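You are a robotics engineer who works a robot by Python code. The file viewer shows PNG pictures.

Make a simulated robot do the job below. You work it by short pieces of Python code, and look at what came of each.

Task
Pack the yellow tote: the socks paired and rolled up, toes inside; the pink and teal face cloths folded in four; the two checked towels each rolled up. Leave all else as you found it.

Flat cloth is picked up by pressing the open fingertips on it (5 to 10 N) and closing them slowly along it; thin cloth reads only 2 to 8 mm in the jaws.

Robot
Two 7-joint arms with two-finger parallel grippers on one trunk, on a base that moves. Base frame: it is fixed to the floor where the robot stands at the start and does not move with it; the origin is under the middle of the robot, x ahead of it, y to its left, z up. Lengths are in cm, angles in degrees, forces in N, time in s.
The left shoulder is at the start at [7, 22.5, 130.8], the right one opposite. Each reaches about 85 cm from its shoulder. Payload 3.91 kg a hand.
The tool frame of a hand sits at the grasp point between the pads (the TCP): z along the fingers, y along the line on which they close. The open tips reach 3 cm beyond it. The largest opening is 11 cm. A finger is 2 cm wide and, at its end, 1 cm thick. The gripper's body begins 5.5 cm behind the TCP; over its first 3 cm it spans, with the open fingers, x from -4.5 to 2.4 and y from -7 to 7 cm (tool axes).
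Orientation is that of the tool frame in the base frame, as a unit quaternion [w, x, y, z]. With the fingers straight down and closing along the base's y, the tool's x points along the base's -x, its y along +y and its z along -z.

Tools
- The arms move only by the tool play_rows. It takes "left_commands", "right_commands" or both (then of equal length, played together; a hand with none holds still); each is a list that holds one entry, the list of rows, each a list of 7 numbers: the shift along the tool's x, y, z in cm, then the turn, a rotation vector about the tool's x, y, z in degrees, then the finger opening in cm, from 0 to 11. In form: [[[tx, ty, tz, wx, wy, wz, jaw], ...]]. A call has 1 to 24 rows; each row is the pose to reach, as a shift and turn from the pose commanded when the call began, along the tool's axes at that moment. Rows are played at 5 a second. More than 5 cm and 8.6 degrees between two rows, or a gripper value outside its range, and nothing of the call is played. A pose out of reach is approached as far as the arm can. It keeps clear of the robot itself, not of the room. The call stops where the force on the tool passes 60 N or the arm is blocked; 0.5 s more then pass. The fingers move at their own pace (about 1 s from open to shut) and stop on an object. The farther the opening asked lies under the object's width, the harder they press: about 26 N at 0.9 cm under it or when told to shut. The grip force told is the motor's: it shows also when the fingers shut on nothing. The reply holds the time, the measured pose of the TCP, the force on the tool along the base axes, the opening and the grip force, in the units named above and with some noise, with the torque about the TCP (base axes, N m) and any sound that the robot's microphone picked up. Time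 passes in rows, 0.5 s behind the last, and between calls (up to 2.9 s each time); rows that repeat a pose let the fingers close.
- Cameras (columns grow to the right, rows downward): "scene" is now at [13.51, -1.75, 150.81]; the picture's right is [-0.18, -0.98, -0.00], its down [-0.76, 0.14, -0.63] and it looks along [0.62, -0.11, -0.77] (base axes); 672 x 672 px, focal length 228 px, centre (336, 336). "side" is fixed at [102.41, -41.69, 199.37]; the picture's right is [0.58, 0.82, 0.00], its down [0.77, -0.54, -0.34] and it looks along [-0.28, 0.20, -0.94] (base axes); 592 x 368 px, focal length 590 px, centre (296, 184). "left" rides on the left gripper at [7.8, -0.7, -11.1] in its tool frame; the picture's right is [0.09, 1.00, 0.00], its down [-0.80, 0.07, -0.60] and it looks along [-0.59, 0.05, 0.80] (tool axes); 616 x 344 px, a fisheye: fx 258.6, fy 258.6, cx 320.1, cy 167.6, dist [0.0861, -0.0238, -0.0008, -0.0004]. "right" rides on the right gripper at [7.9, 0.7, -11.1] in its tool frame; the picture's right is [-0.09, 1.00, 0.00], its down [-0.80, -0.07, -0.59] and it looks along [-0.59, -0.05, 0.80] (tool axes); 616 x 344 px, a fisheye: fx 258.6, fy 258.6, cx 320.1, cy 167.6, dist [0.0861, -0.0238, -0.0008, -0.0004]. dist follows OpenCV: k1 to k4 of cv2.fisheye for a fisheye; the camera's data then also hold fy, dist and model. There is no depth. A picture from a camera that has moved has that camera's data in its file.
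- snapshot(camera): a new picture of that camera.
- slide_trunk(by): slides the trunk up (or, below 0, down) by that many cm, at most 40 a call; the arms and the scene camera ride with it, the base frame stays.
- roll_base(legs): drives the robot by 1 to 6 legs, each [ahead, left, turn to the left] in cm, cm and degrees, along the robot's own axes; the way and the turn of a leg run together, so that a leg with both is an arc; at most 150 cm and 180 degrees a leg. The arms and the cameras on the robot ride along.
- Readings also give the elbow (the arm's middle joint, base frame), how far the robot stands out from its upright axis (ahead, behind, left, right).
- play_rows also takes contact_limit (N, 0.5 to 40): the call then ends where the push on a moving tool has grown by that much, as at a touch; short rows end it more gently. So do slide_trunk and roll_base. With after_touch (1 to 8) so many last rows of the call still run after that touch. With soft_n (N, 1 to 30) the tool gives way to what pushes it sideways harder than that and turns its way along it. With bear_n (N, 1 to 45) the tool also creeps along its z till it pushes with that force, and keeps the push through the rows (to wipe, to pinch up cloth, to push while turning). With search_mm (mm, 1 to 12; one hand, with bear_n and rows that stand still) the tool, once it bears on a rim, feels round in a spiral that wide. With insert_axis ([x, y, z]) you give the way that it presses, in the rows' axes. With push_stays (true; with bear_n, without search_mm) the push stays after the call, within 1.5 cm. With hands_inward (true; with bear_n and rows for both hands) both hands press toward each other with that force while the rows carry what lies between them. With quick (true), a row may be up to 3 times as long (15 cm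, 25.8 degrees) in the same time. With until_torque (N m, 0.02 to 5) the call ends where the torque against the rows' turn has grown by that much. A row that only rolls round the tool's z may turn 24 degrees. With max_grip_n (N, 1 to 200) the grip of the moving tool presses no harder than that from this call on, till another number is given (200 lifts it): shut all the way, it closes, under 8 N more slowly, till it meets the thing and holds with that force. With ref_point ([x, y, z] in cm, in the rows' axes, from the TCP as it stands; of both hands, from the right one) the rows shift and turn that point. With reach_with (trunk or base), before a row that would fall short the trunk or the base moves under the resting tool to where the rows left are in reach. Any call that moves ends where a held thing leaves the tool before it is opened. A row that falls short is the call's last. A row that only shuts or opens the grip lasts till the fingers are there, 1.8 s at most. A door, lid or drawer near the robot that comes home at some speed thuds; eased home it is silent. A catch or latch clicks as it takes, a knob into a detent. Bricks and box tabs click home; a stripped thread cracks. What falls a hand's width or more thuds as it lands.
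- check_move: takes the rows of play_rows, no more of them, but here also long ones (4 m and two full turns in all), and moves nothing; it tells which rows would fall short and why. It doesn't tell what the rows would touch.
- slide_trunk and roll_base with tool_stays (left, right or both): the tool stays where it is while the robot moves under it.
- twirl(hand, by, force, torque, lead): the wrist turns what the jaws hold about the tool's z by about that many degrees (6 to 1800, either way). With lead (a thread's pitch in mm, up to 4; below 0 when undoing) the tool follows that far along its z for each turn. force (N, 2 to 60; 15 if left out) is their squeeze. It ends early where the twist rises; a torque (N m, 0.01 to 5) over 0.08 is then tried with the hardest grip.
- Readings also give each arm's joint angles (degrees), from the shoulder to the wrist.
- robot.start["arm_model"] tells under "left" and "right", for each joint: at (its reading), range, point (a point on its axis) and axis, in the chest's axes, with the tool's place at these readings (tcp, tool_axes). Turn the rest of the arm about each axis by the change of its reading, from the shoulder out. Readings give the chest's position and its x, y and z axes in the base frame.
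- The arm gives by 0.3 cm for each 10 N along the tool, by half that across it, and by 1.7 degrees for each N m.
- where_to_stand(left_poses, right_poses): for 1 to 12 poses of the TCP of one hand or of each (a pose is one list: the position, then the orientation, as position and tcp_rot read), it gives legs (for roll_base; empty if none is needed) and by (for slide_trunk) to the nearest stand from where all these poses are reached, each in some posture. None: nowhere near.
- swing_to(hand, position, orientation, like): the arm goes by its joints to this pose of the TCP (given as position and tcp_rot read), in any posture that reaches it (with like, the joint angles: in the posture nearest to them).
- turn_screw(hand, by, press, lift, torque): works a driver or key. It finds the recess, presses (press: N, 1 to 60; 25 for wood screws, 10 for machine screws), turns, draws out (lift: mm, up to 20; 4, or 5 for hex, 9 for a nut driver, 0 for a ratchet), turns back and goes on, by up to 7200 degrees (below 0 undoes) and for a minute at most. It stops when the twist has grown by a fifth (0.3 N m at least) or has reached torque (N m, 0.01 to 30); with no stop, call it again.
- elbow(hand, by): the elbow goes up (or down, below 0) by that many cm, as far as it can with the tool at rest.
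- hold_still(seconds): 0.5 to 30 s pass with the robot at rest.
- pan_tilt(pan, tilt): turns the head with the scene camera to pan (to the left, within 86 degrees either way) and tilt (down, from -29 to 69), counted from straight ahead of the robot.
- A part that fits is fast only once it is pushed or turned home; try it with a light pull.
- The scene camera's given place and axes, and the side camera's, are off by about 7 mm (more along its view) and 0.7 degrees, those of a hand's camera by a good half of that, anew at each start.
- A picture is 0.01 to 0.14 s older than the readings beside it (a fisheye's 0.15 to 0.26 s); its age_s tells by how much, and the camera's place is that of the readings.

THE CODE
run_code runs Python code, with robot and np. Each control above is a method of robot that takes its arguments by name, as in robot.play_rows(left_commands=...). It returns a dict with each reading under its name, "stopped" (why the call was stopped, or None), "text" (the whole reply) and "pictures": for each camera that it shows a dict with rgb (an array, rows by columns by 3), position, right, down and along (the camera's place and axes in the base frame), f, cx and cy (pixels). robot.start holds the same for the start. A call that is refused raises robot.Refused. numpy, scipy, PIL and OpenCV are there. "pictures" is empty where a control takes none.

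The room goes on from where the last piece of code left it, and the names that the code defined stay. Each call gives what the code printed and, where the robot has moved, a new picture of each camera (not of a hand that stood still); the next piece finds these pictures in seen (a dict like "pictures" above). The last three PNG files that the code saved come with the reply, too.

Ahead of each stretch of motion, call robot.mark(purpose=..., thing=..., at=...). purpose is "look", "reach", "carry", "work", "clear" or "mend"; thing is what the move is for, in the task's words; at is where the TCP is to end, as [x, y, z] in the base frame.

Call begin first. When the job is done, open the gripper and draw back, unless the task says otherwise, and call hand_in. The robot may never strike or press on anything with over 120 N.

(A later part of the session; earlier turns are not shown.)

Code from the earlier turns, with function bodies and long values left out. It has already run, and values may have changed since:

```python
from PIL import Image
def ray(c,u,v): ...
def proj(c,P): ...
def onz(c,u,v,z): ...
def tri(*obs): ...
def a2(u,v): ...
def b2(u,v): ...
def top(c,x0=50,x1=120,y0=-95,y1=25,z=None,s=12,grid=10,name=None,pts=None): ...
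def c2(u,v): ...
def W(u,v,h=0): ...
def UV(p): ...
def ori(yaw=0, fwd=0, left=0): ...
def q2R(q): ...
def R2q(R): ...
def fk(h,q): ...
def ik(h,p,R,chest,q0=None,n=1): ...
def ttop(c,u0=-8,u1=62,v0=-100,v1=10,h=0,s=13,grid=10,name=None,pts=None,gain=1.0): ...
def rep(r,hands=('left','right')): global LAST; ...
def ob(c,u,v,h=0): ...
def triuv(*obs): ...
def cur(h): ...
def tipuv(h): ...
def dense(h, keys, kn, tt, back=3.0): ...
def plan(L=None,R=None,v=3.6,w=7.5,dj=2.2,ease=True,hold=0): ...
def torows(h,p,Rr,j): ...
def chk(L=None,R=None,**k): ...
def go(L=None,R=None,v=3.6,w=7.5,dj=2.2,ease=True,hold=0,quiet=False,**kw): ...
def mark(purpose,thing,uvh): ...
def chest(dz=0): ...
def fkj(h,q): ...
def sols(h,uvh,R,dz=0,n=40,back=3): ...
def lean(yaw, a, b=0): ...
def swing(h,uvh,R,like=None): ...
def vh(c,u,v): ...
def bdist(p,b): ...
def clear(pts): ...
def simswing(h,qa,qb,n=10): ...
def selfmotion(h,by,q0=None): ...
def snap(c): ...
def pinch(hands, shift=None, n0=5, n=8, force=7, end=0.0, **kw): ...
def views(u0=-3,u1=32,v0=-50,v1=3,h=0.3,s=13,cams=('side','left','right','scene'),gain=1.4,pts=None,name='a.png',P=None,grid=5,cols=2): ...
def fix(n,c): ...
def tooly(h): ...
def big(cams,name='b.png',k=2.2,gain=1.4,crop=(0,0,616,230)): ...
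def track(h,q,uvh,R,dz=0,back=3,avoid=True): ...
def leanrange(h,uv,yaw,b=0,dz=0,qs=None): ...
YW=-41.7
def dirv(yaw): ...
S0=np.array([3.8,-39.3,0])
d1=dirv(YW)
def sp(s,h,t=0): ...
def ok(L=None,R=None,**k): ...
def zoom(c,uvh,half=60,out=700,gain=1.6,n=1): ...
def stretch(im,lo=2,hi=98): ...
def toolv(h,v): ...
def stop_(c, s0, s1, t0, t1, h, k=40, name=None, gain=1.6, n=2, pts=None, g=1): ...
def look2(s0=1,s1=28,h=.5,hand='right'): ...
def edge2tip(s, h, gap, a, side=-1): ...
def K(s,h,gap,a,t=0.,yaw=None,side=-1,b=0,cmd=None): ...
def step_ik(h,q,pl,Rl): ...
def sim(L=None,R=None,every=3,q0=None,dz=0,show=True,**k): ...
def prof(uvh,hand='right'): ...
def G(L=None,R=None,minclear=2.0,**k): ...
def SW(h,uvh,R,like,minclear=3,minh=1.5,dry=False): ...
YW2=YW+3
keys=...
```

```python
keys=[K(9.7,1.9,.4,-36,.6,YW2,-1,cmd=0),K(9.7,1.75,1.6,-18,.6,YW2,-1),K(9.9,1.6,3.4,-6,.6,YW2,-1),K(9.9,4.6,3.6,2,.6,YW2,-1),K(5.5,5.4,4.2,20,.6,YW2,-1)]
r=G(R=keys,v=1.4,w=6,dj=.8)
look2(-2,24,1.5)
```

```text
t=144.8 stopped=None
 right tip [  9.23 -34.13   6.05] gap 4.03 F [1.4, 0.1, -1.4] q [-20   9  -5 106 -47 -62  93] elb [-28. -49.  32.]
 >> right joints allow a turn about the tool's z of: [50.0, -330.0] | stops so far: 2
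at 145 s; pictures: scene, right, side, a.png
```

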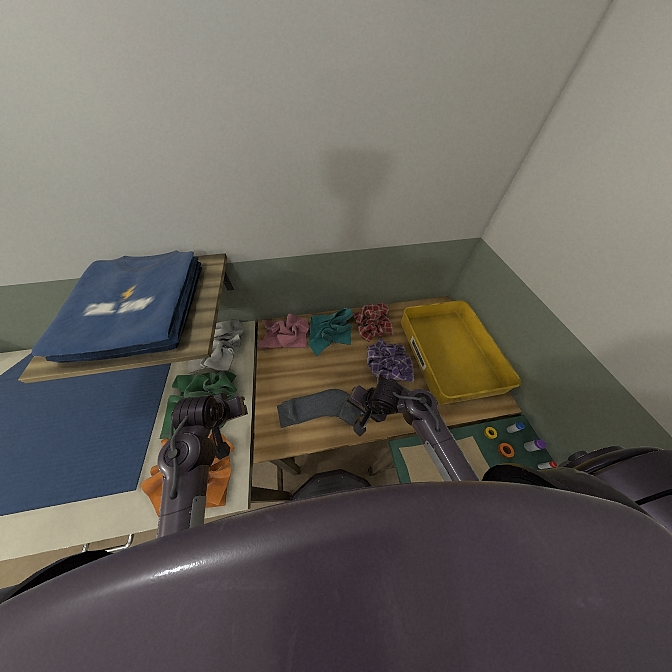

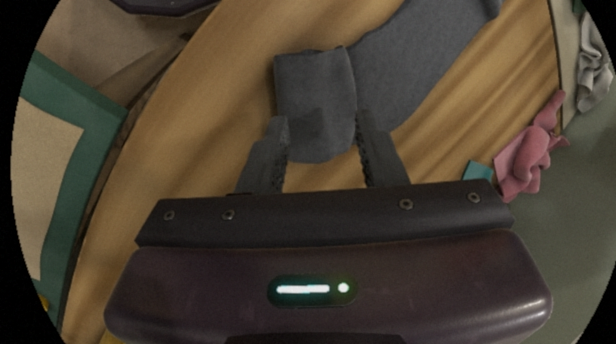

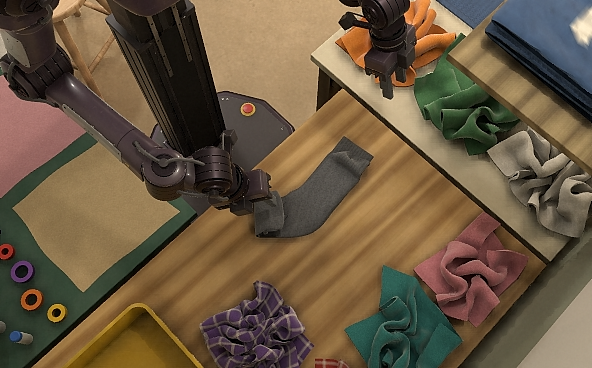

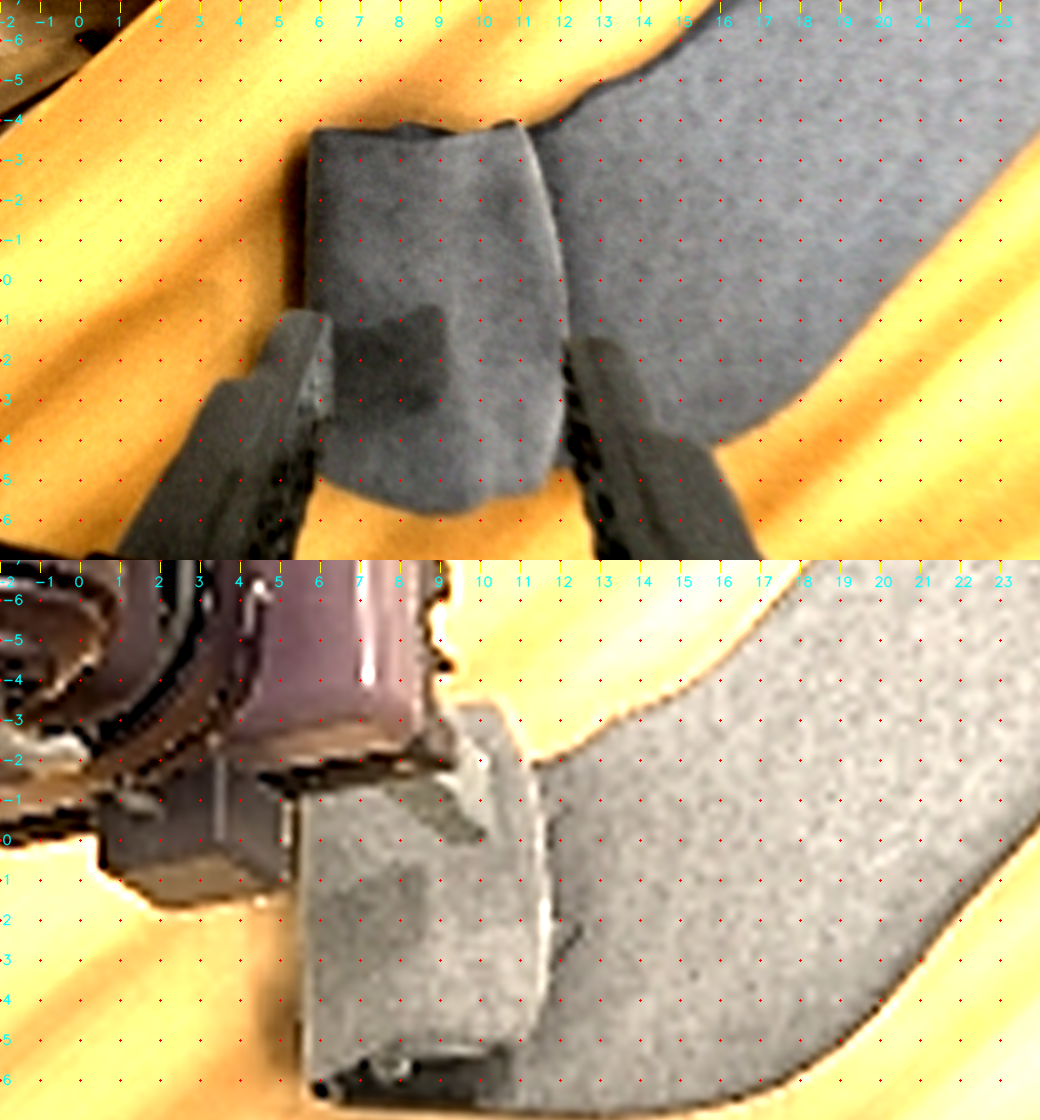

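```python
def scoop(c,t=.6,yaw=None,a=40,deep=1.7,g0=4.6,force=15,hand='R',pre=True):
    h0=np.sin(np.radians(a))+.12
    keys=([K(c-1.6,2.8,g0,a-8,t,yaw)] if pre else [])+[K(c-.7,h0,g0,a,t,yaw)]
    G(**{hand:keys},v=2.2,quiet=True)
    return G(**{hand:[K(c+deep*.55,h0,g0-.8,a,t,yaw),K(c+deep,h0,1.2,a,t,yaw),K(c+deep,h0,1.2,a,t,yaw,cmd=0)]},v=.9,dj=.9,hold=2,max_grip_n=force,ease=False)
mark('work','the socks, rolled from the toes',tuple(sp(7.5,1.2,.6)))
r=scoop(5.7)
prof(sp(8,2,-1))
```

```text
t=148.9 stopped=None
 right tip [  9.44 -33.78   1.2 ] gap 1.04 F [-0.3, 1.9, -0.3] q [-26  10  -2  94 -37 -27  80] elb [-31. -50.  33.]
 >> right joints allow a turn about the tool's z of: [70.0, -310.0] | stops so far: 2
at 149 s; pictures: scene, right, side, a.png
```

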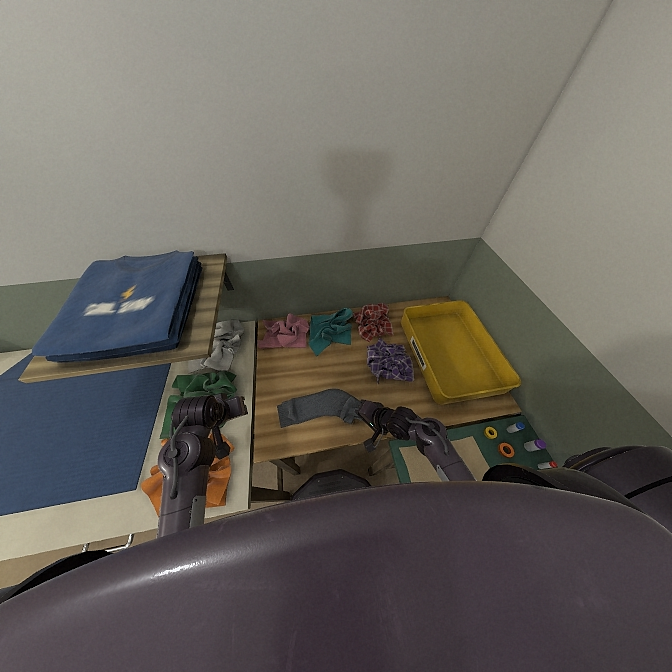

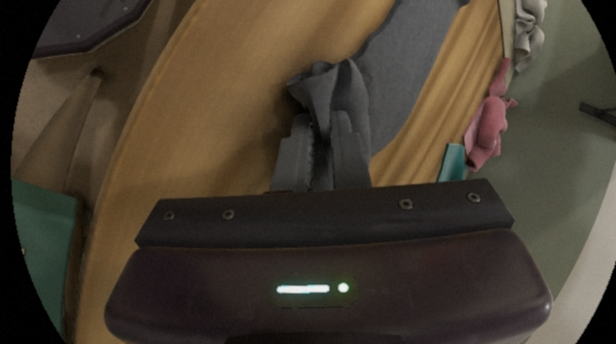

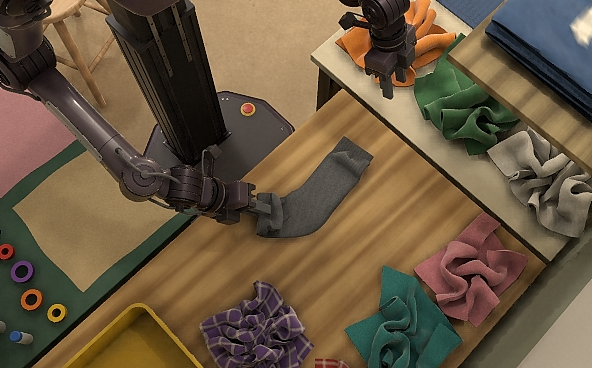

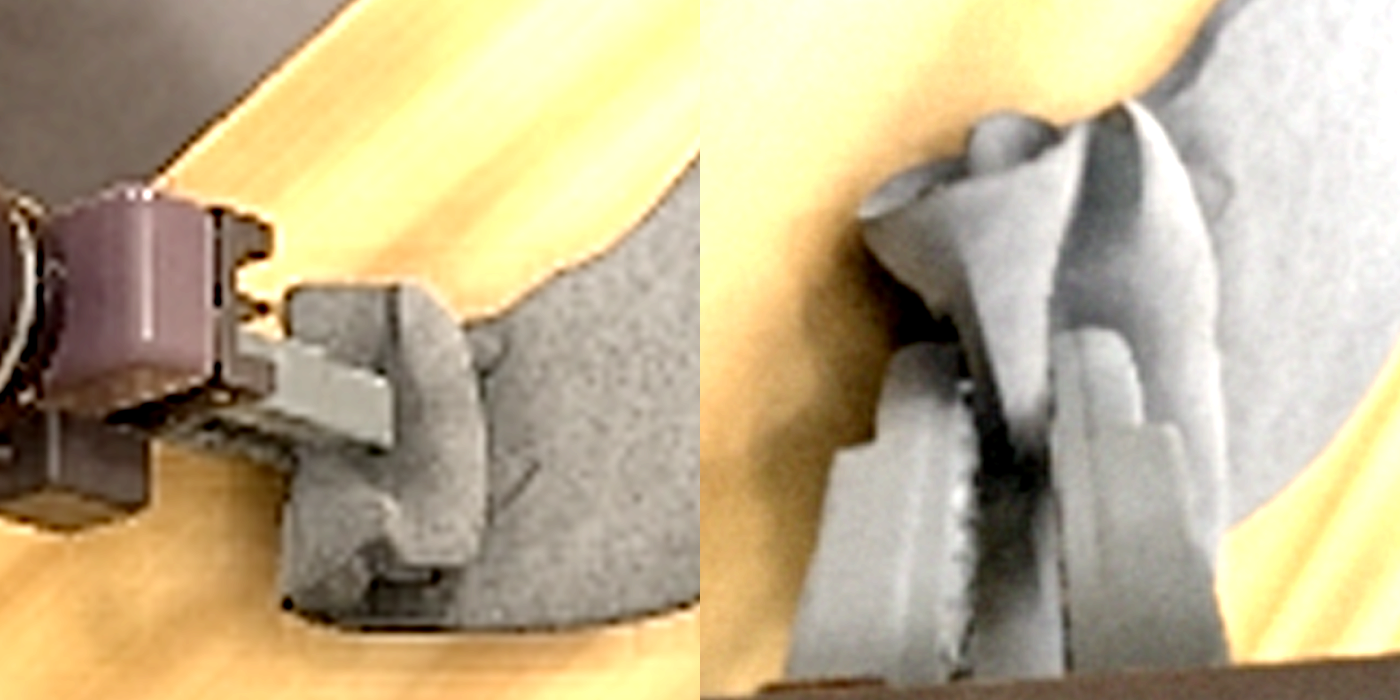

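```python
ye=YW+22
keys=[(sp(8.3,3.3,.6),lean(YW+2,22),0),(sp(10.8,4.5,.4),lean(YW+9,-6),0),(sp(13.2,4.1,0),lean(YW+18,-28),0),(sp(14.0,2.9,-.3),lean(ye,-34),0)]
mark('work','the socks, rolled from the toes',tuple(keys[-1][0]))
r=G(R=keys,v=1.5,w=6)
prof(sp(13,2,-1))
```

```text
t=152.5 stopped=None
 right tip [ 12.95 -28.56   2.83] gap 0.90 F [-1.0, 0.5, 1.4] q [  23   -7  -42   50  -29 -104   89] elb [ -7. -40.  34.]
 >> right joints allow a turn about the tool's z of: [120.0, 0.0] | stops so far: 2
at 153 s; pictures: scene, right, side, a.png
```

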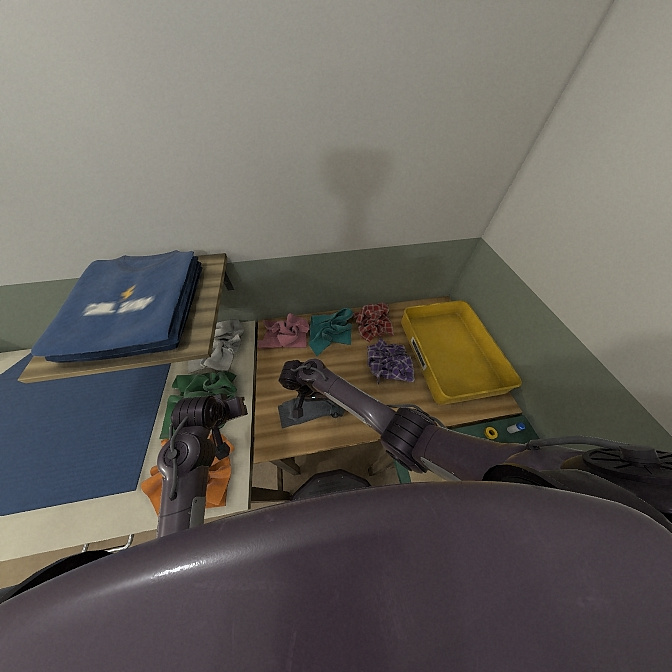

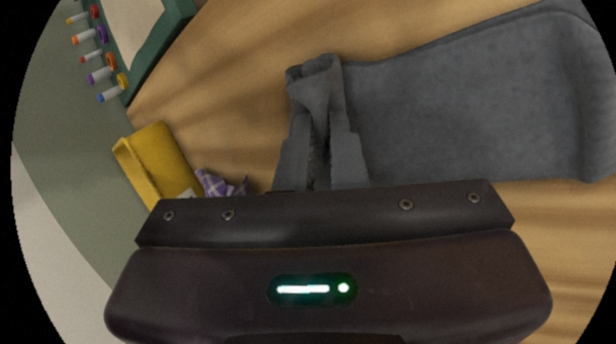

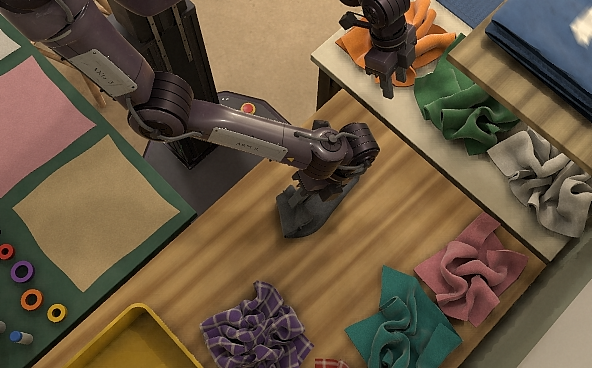

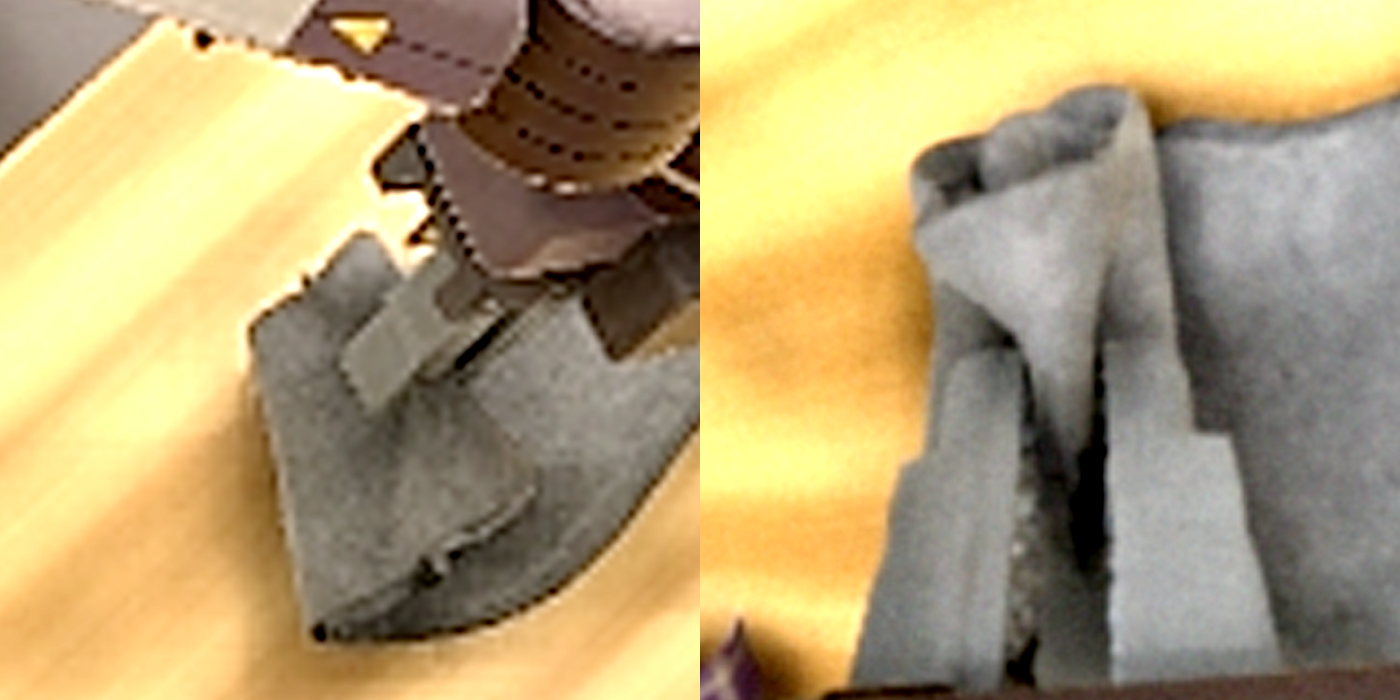

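```python
def frame(p,yaw):
    global S0,d1,YW
    S0=np.array([p[0],p[1],0.]);YW=yaw;d1=dirv(yaw)
frame(sp(14,0,-.3),ye)
keys=[K(.6,2.9,.9,-30,0,None,-1,cmd=0),K(.8,2.7,2,-16,0,None,-1),K(1.1,2.5,3.8,-4,0,None,-1),K(1.1,5.4,4,4,0,None,-1),K(-3.5,6.2,4.6,22,0,None,-1)]
r=G(R=keys,v=1.5,w=6,dj=.9)
def look2(s0=-8,s1=20,h=1.5,hand='right',t0=-10,t1=7): Image.fromarray(np.vstack([stop_(hand,s0,s1,t0,t1,h,k=36),stop_('side',s0,s1,t0,t1,h,k=36)])).save('a.png')
look2()
```

```text
t=155.6 stopped=None
 right tip [ 12.39 -30.02   6.99] gap 4.41 F [-0.1, 1.5, -1.3] q [ -9  -4   2  96 -62 -70  78] elb [-23. -43.  31.]
 >> right joints allow a turn about the tool's z of: [20.0, -350.0] | stops so far: 2
at 156 s; pictures: scene, right, side, a.png
```

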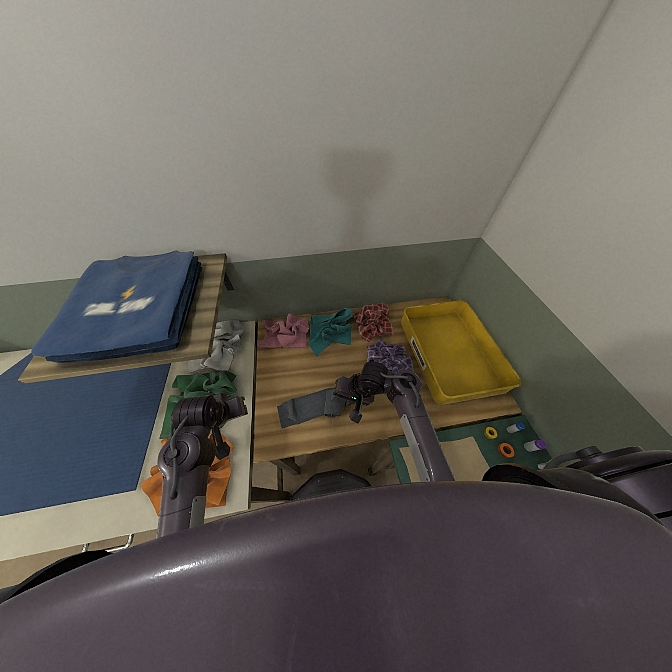

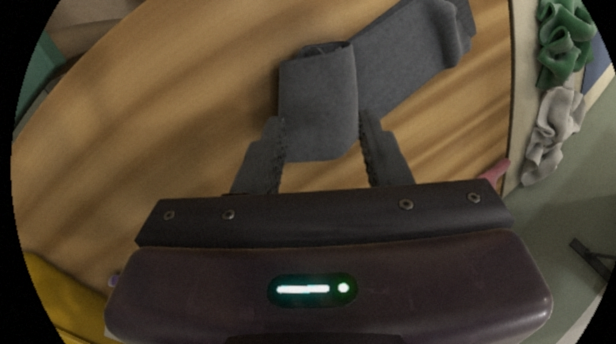

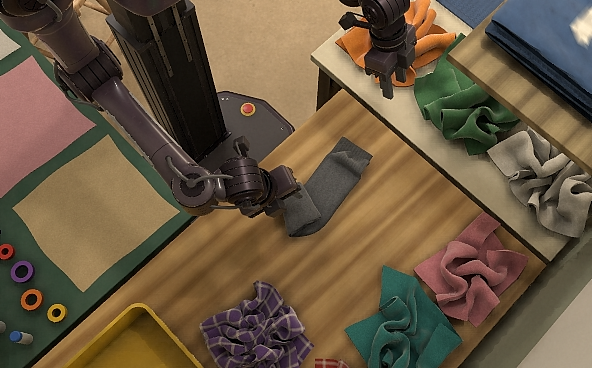

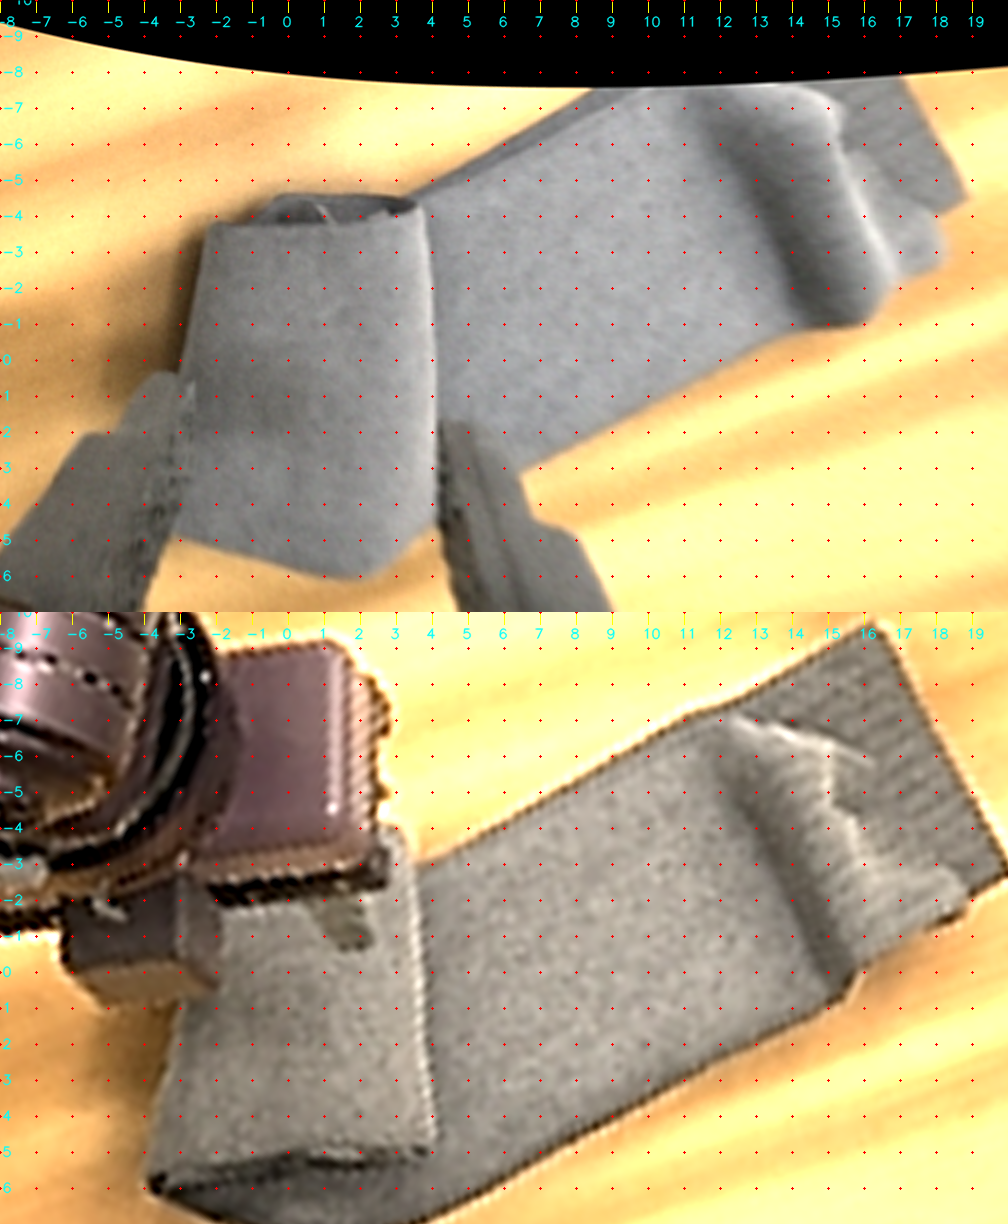

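```python
mark('work','the socks, rolled from the toes',tuple(sp(5.8,3,-1.2)))
r=scoop(-3.0,t=.4,deep=2.2,g0=5.2,force=10)
prof(sp(0,2,-1))
keys=[(sp(0,3.6,.4),lean(YW+3,22),0),(sp(2.6,5,.1),lean(YW+12,-4),0),(sp(5,4.6,-.8),lean(YW+24,-22),0),(sp(5.9,3.4,-1.3),lean(YW+28,-27),0)]
print(ok(R=keys))
```

```text
t=160.3 stopped=None
 right tip [ 13.17 -29.04   1.3 ] gap 0.99 F [0.9, 0.3, 0.8] q [ -8  -1   8  79 -59 -42  63] elb [-22. -45.  31.]
 >> right joints allow a turn about the tool's z of: [30.0, -330.0] | stops so far: 2
11 rows: every row is in reach
at 160 s; pictures: scene, right, side, a.png
```

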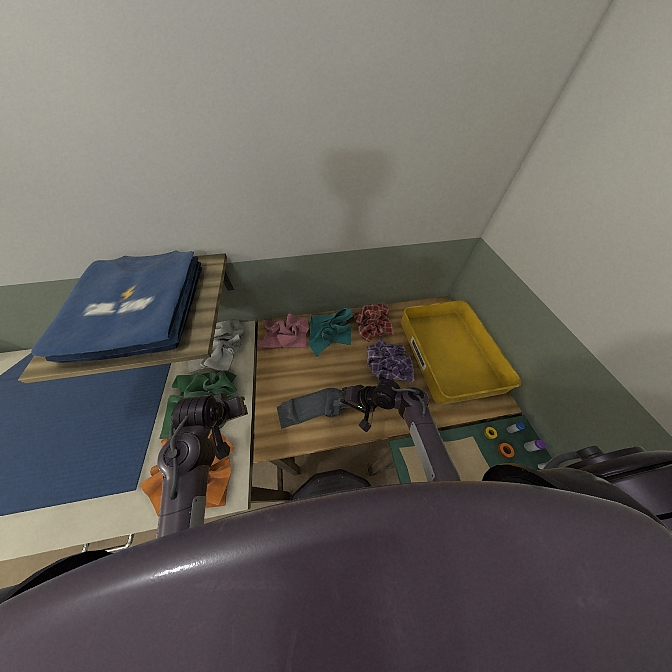

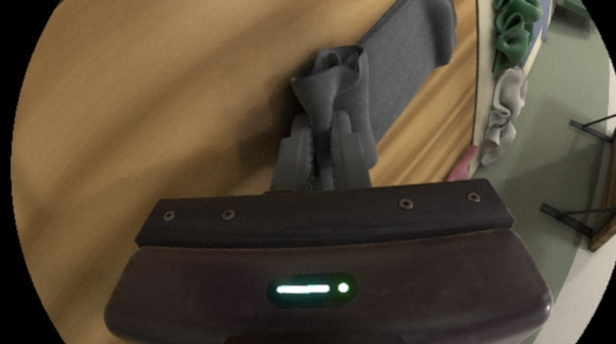

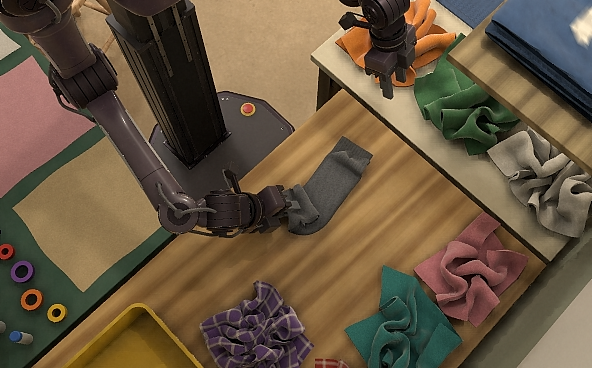

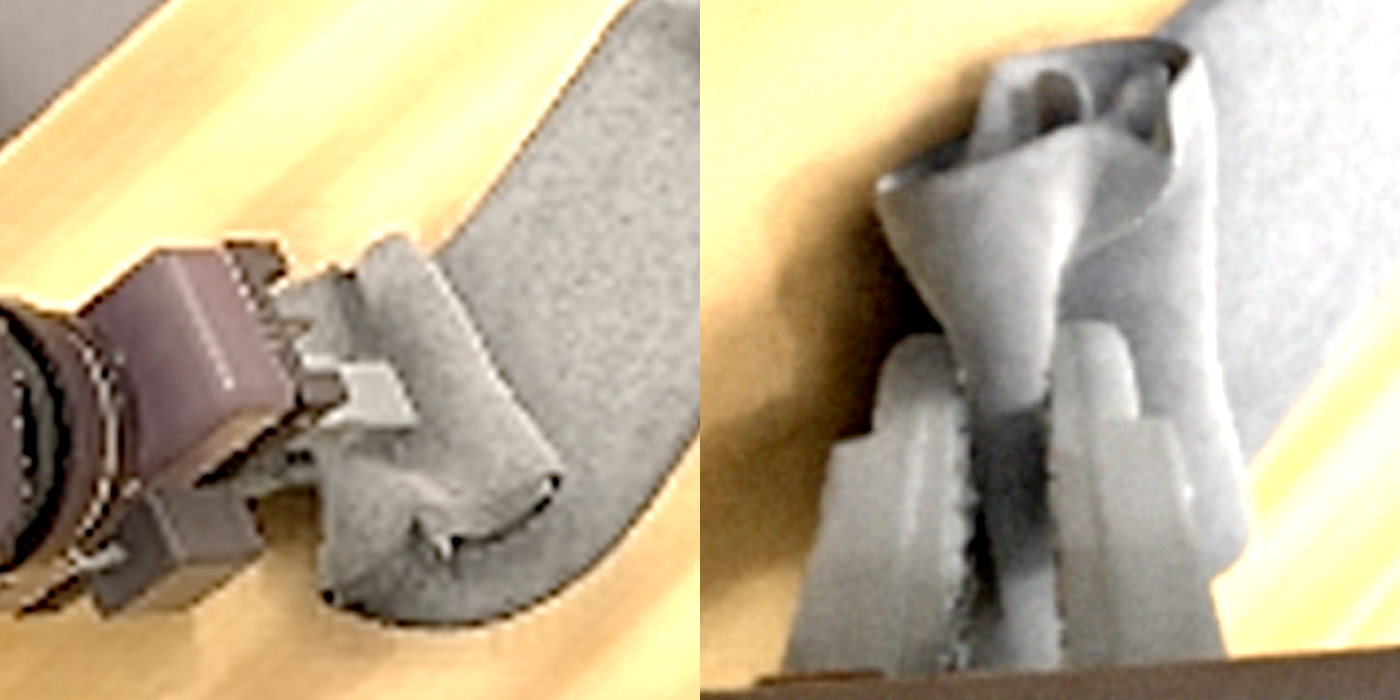

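```python
r=G(R=keys,v=1.5,w=6,quiet=True)
frame(sp(5.9,0,-1.3),YW+28)
prof(sp(0,2,-1))
keys=[K(.3,3.4,.9,-24,0,None,-1,cmd=0),K(.5,3.2,2,-12,0,None,-1),K(.8,3.0,3.8,-2,0,None,-1),K(.8,6,4,4,0,None,-1),K(-3.8,6.8,4.8,22,0,None,-1)]
r=G(R=keys,v=1.5,w=6,dj=.9)
Image.open('a.png').save('b.png')
look2(-8,16,1.5,t0=-8,t1=8)
```

```text
t=169.4 stopped=None
 right tip [ 13.96 -24.21   7.8 ] gap 4.84 F [0.2, -0.4, -0.5] q [ 34  27 -60  84 -66 -27 112] elb [ -3. -57.  39.]
 >> right joints allow a turn about the tool's z of: [100.0, -330.0] | stops so far: 2
at 169 s; pictures: scene, right, side, b.png, a.png
```

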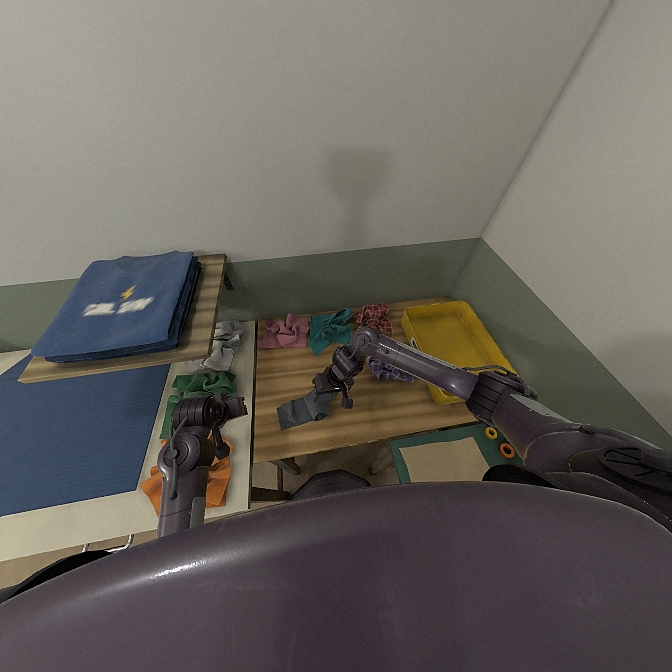

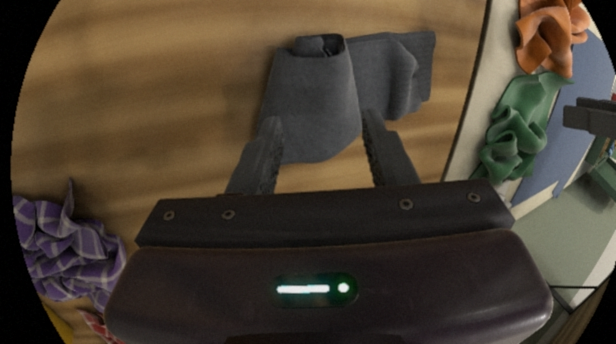

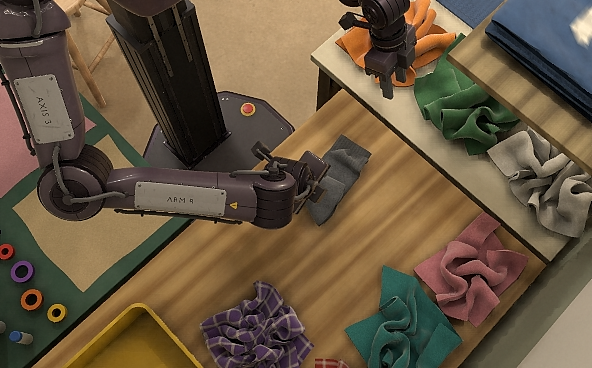

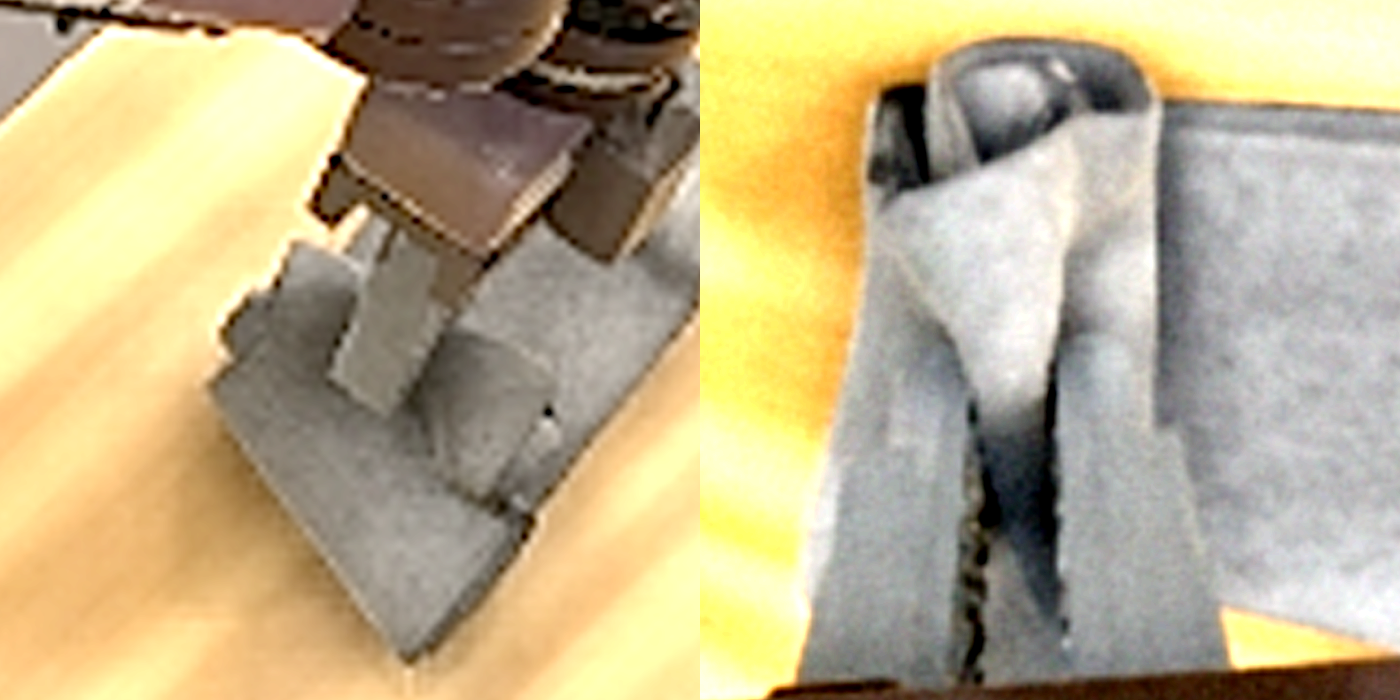

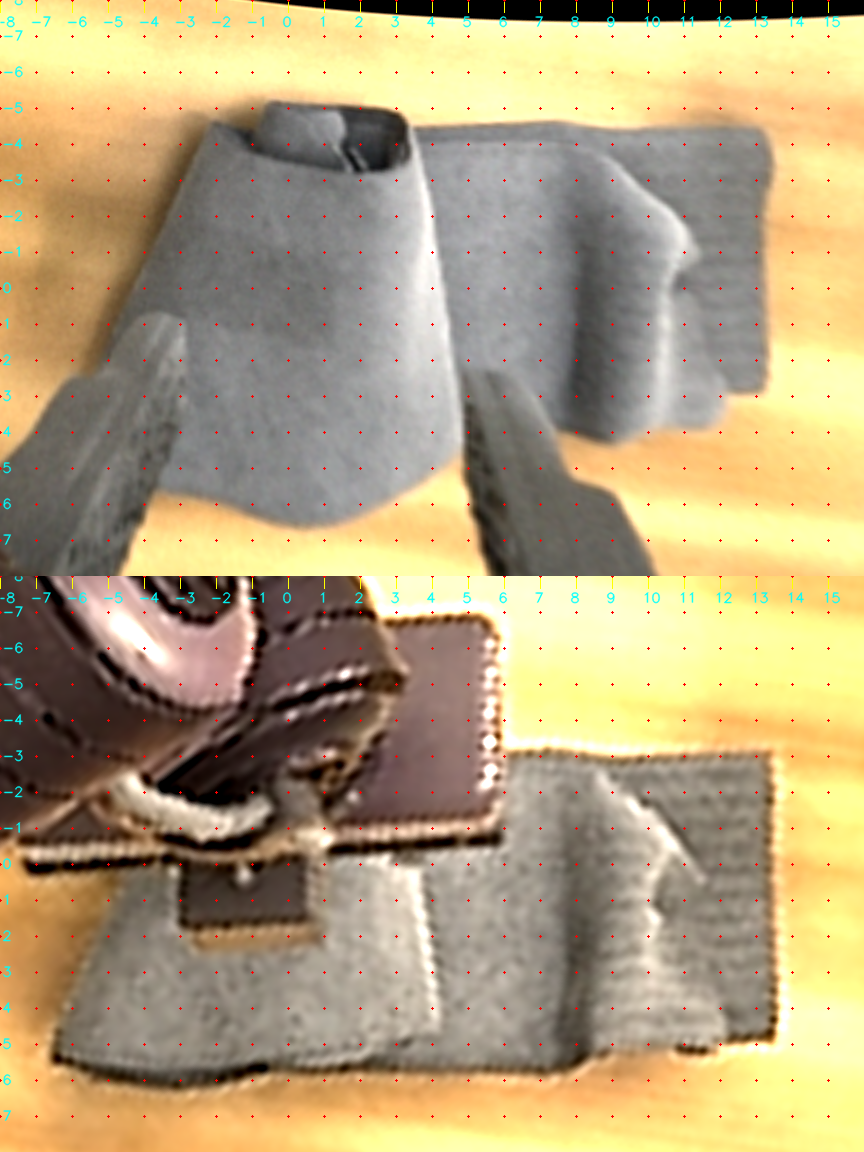

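```python
mark('work','the socks, rolled from the toes',tuple(sp(6.3,3.5,0)))
r=scoop(-4.6,t=0,a=38,deep=4.0,g0=6.4,force=10)
prof(sp(0,2,-1))
keys=[(sp(.2,3.8,0),lean(YW,20),0),(sp(2.8,5.2,0),lean(YW,-4),0),(sp(5.3,4.9,0),lean(YW,-20),0),(sp(6.2,3.8,0),lean(YW,-24),0)]
print(ok(R=keys));_=sim(R=keys,every=4)
```

```text
t=175.5 stopped=None
 right tip [ 13.7  -22.73   1.23] gap 1.62 F [0.0, 1.5, 2.8] q [ 29  24 -59  64 -55  -6  91] elb [ -5. -55.  37.]
 >> right joints allow a turn about the tool's z of: [120.0, -320.0] | stops so far: 2
10 rows: right hand would fall short: row 9, 10 (row 9: the arm would meet the robot's body; short by 1.0 cm and 4.0 degrees; no clear posture reaches the last pose from here; it does with the base 7.1 cm ahead and 7.1 to the left; it does with the tool turned by [14.0, 5.0, 0.0] degrees about the base axes)
r 0 err 0.0 [ 29  24 -59  67 -55 -11  94] elb [ -5. -55.  37.] (10.4, 'table', 4)
r 4 err 0.0 [ 37  13 -66  72 -70 -43 118] elb [ -1. -50.  38.] (16.2, 'table', 4)
r 8 err 0.0 [ 33 -15 -54  43 -66 -87 108] elb [ -3. -35.  38.] (8.3, 'Lshelf', 3)
r 9 err 0.0 [ 28 -15 -56  45 -40 -91  85] elb [ -5. -35.  36.] (7.6, 'Lshelf', 3)
right worst (7.6, 'Lshelf', 3)
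at 176 s; pictures: scene, right, side, a.png
```

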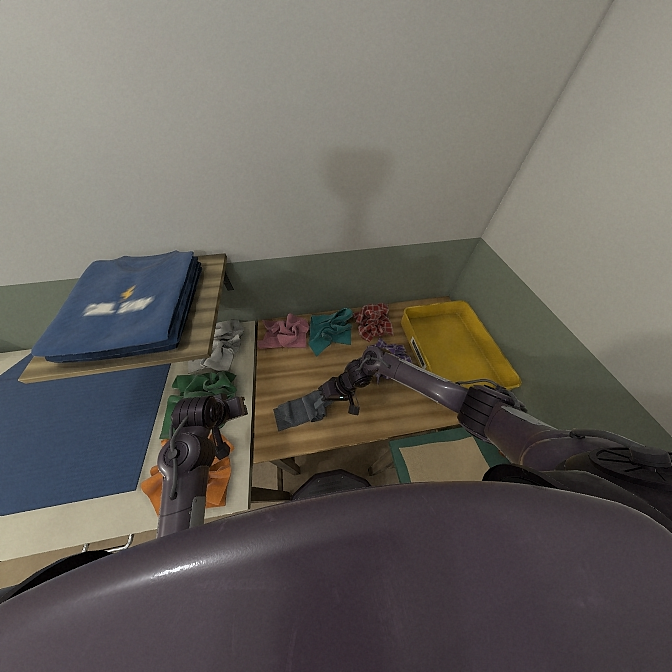

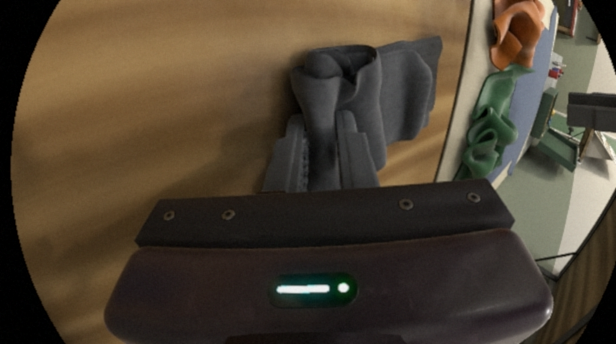

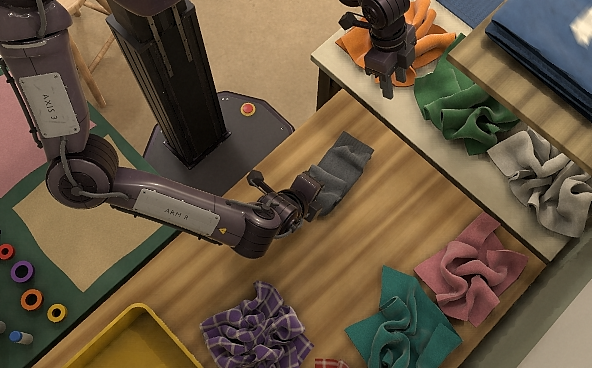

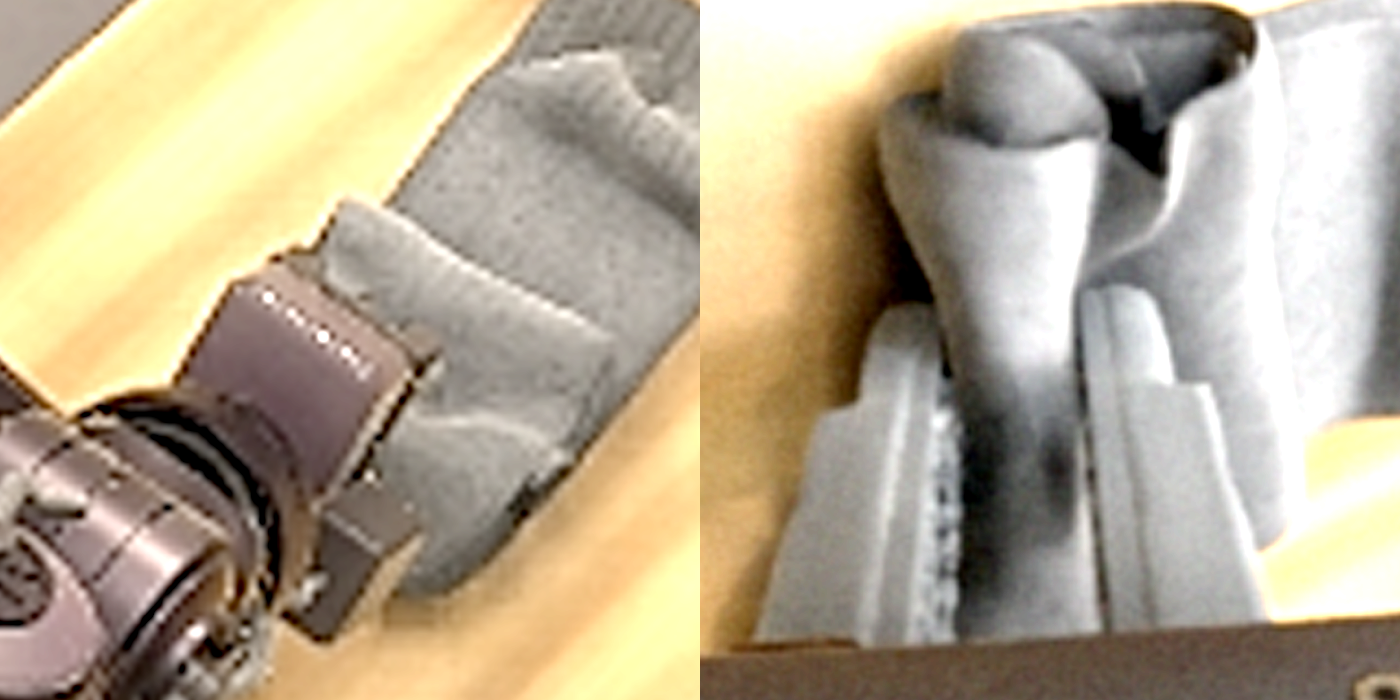

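```python
t0=tipuv('right');frame(t0-9*d1,YW)
keys=[(sp(4,1.8,0),lean(YW,38),0),(sp(0,2.4,0),lean(YW,34),0),(sp(.8,4.4,0),lean(YW,16),0),(sp(3.4,5.5,0),lean(YW,-10),0),(sp(6,5.0,0),lean(YW,-30),0),(sp(7.0,3.8,0),lean(YW,-37),0)]
mark('work','the socks, rolled from the toes',tuple(keys[-1][0]))
r=G(R=keys,v=1.8,w=6.5)
prof(sp(6,2,-1))
```

```text
t=181.9 stopped=None
 right tip [ 13.94 -24.84   3.79] gap 1.19 F [-2.6, -0.9, -0.8] q [  27   -8  -60   51  -32 -101   78] elb [ -6. -39.  35.]
 >> right joints allow a turn about the tool's z of: [130.0, 0.0] | stops so far: 2
at 183 s; pictures: scene, right, side, a.png
```

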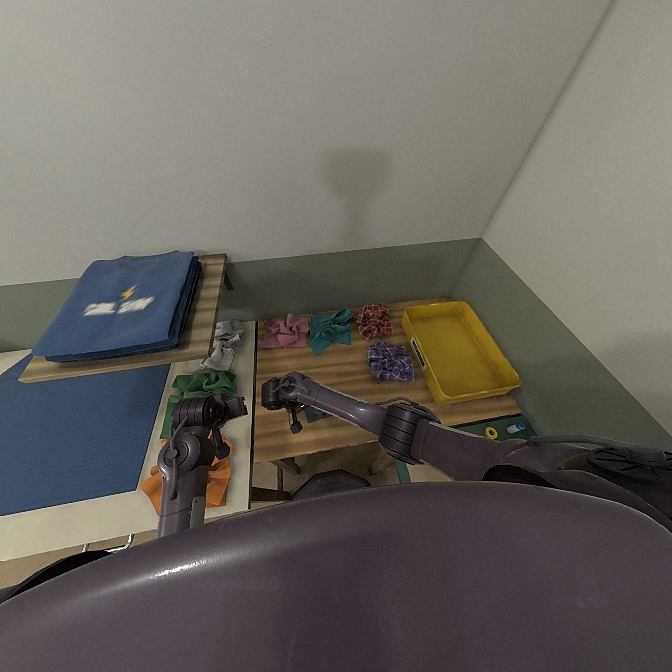

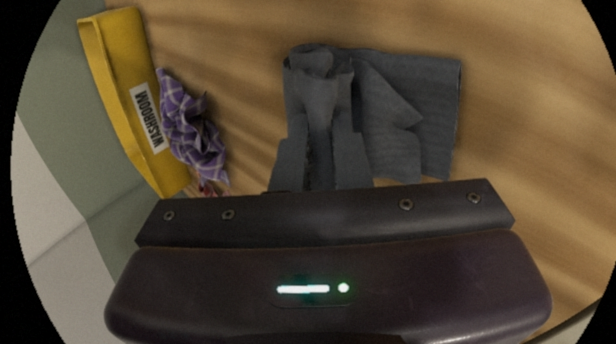

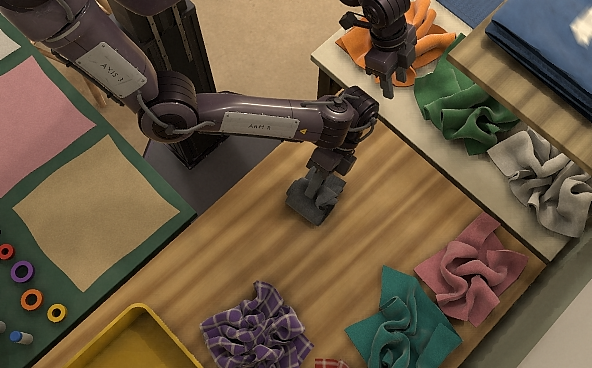

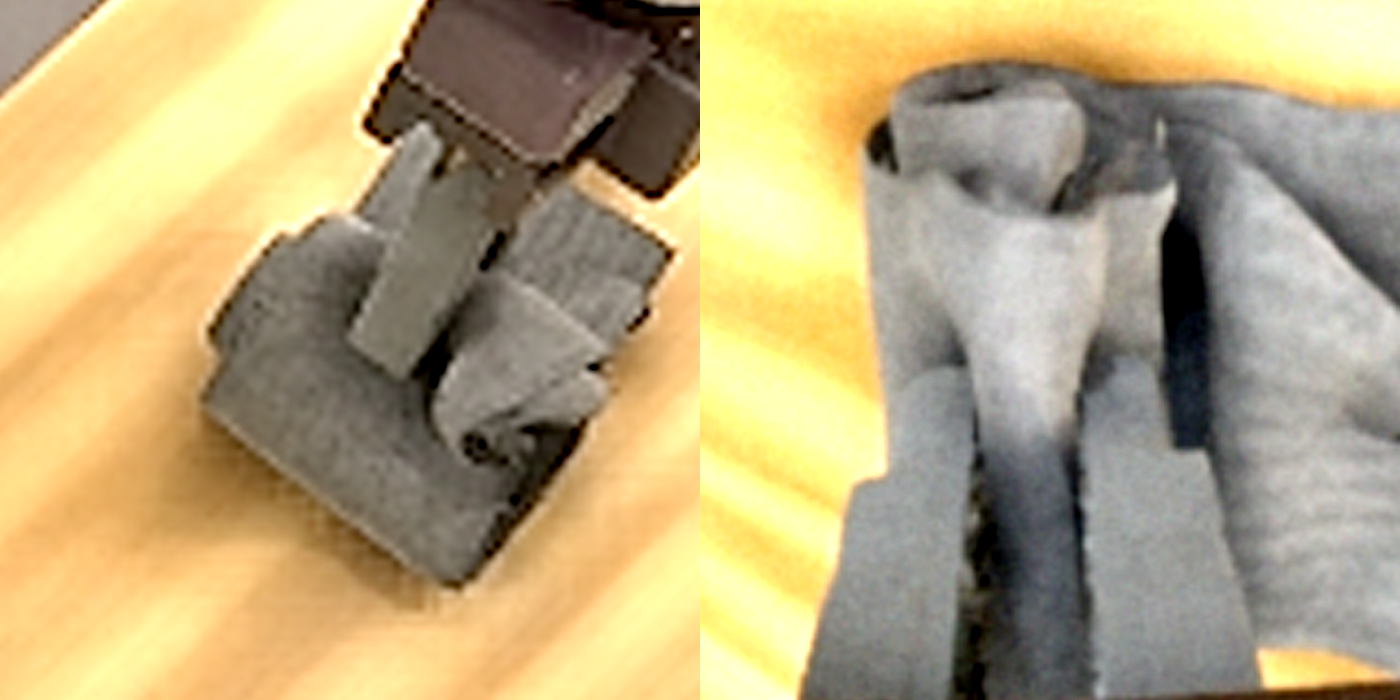

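```python
frame(tipuv('right'),YW)
keys=[K(.4,3.8,1.2,-33,0,None,-1,cmd=0),K(.6,3.7,2.4,-18,0,None,-1),K(1.0,3.5,4.2,-4,0,None,-1),K(1.0,6.6,4.4,4,0,None,-1),K(-3.8,7.4,5,20,0,None,-1)]
r=G(R=keys,v=1.5,w=6,dj=.9)
look2(-8,16,1.5,t0=-8,t1=8)
```

```text
t=189.4 stopped=None
 right tip [ 14.23 -26.36   8.24] gap 5.05 F [-0.4, 0.6, -1.8] q [ 39  31 -66  86 -65 -24 116] elb [ -2. -59.  40.]
 >> right joints allow a turn about the tool's z of: [70.0, -330.0] | stops so far: 2
at 189 s; pictures: scene, right, side, a.png
```

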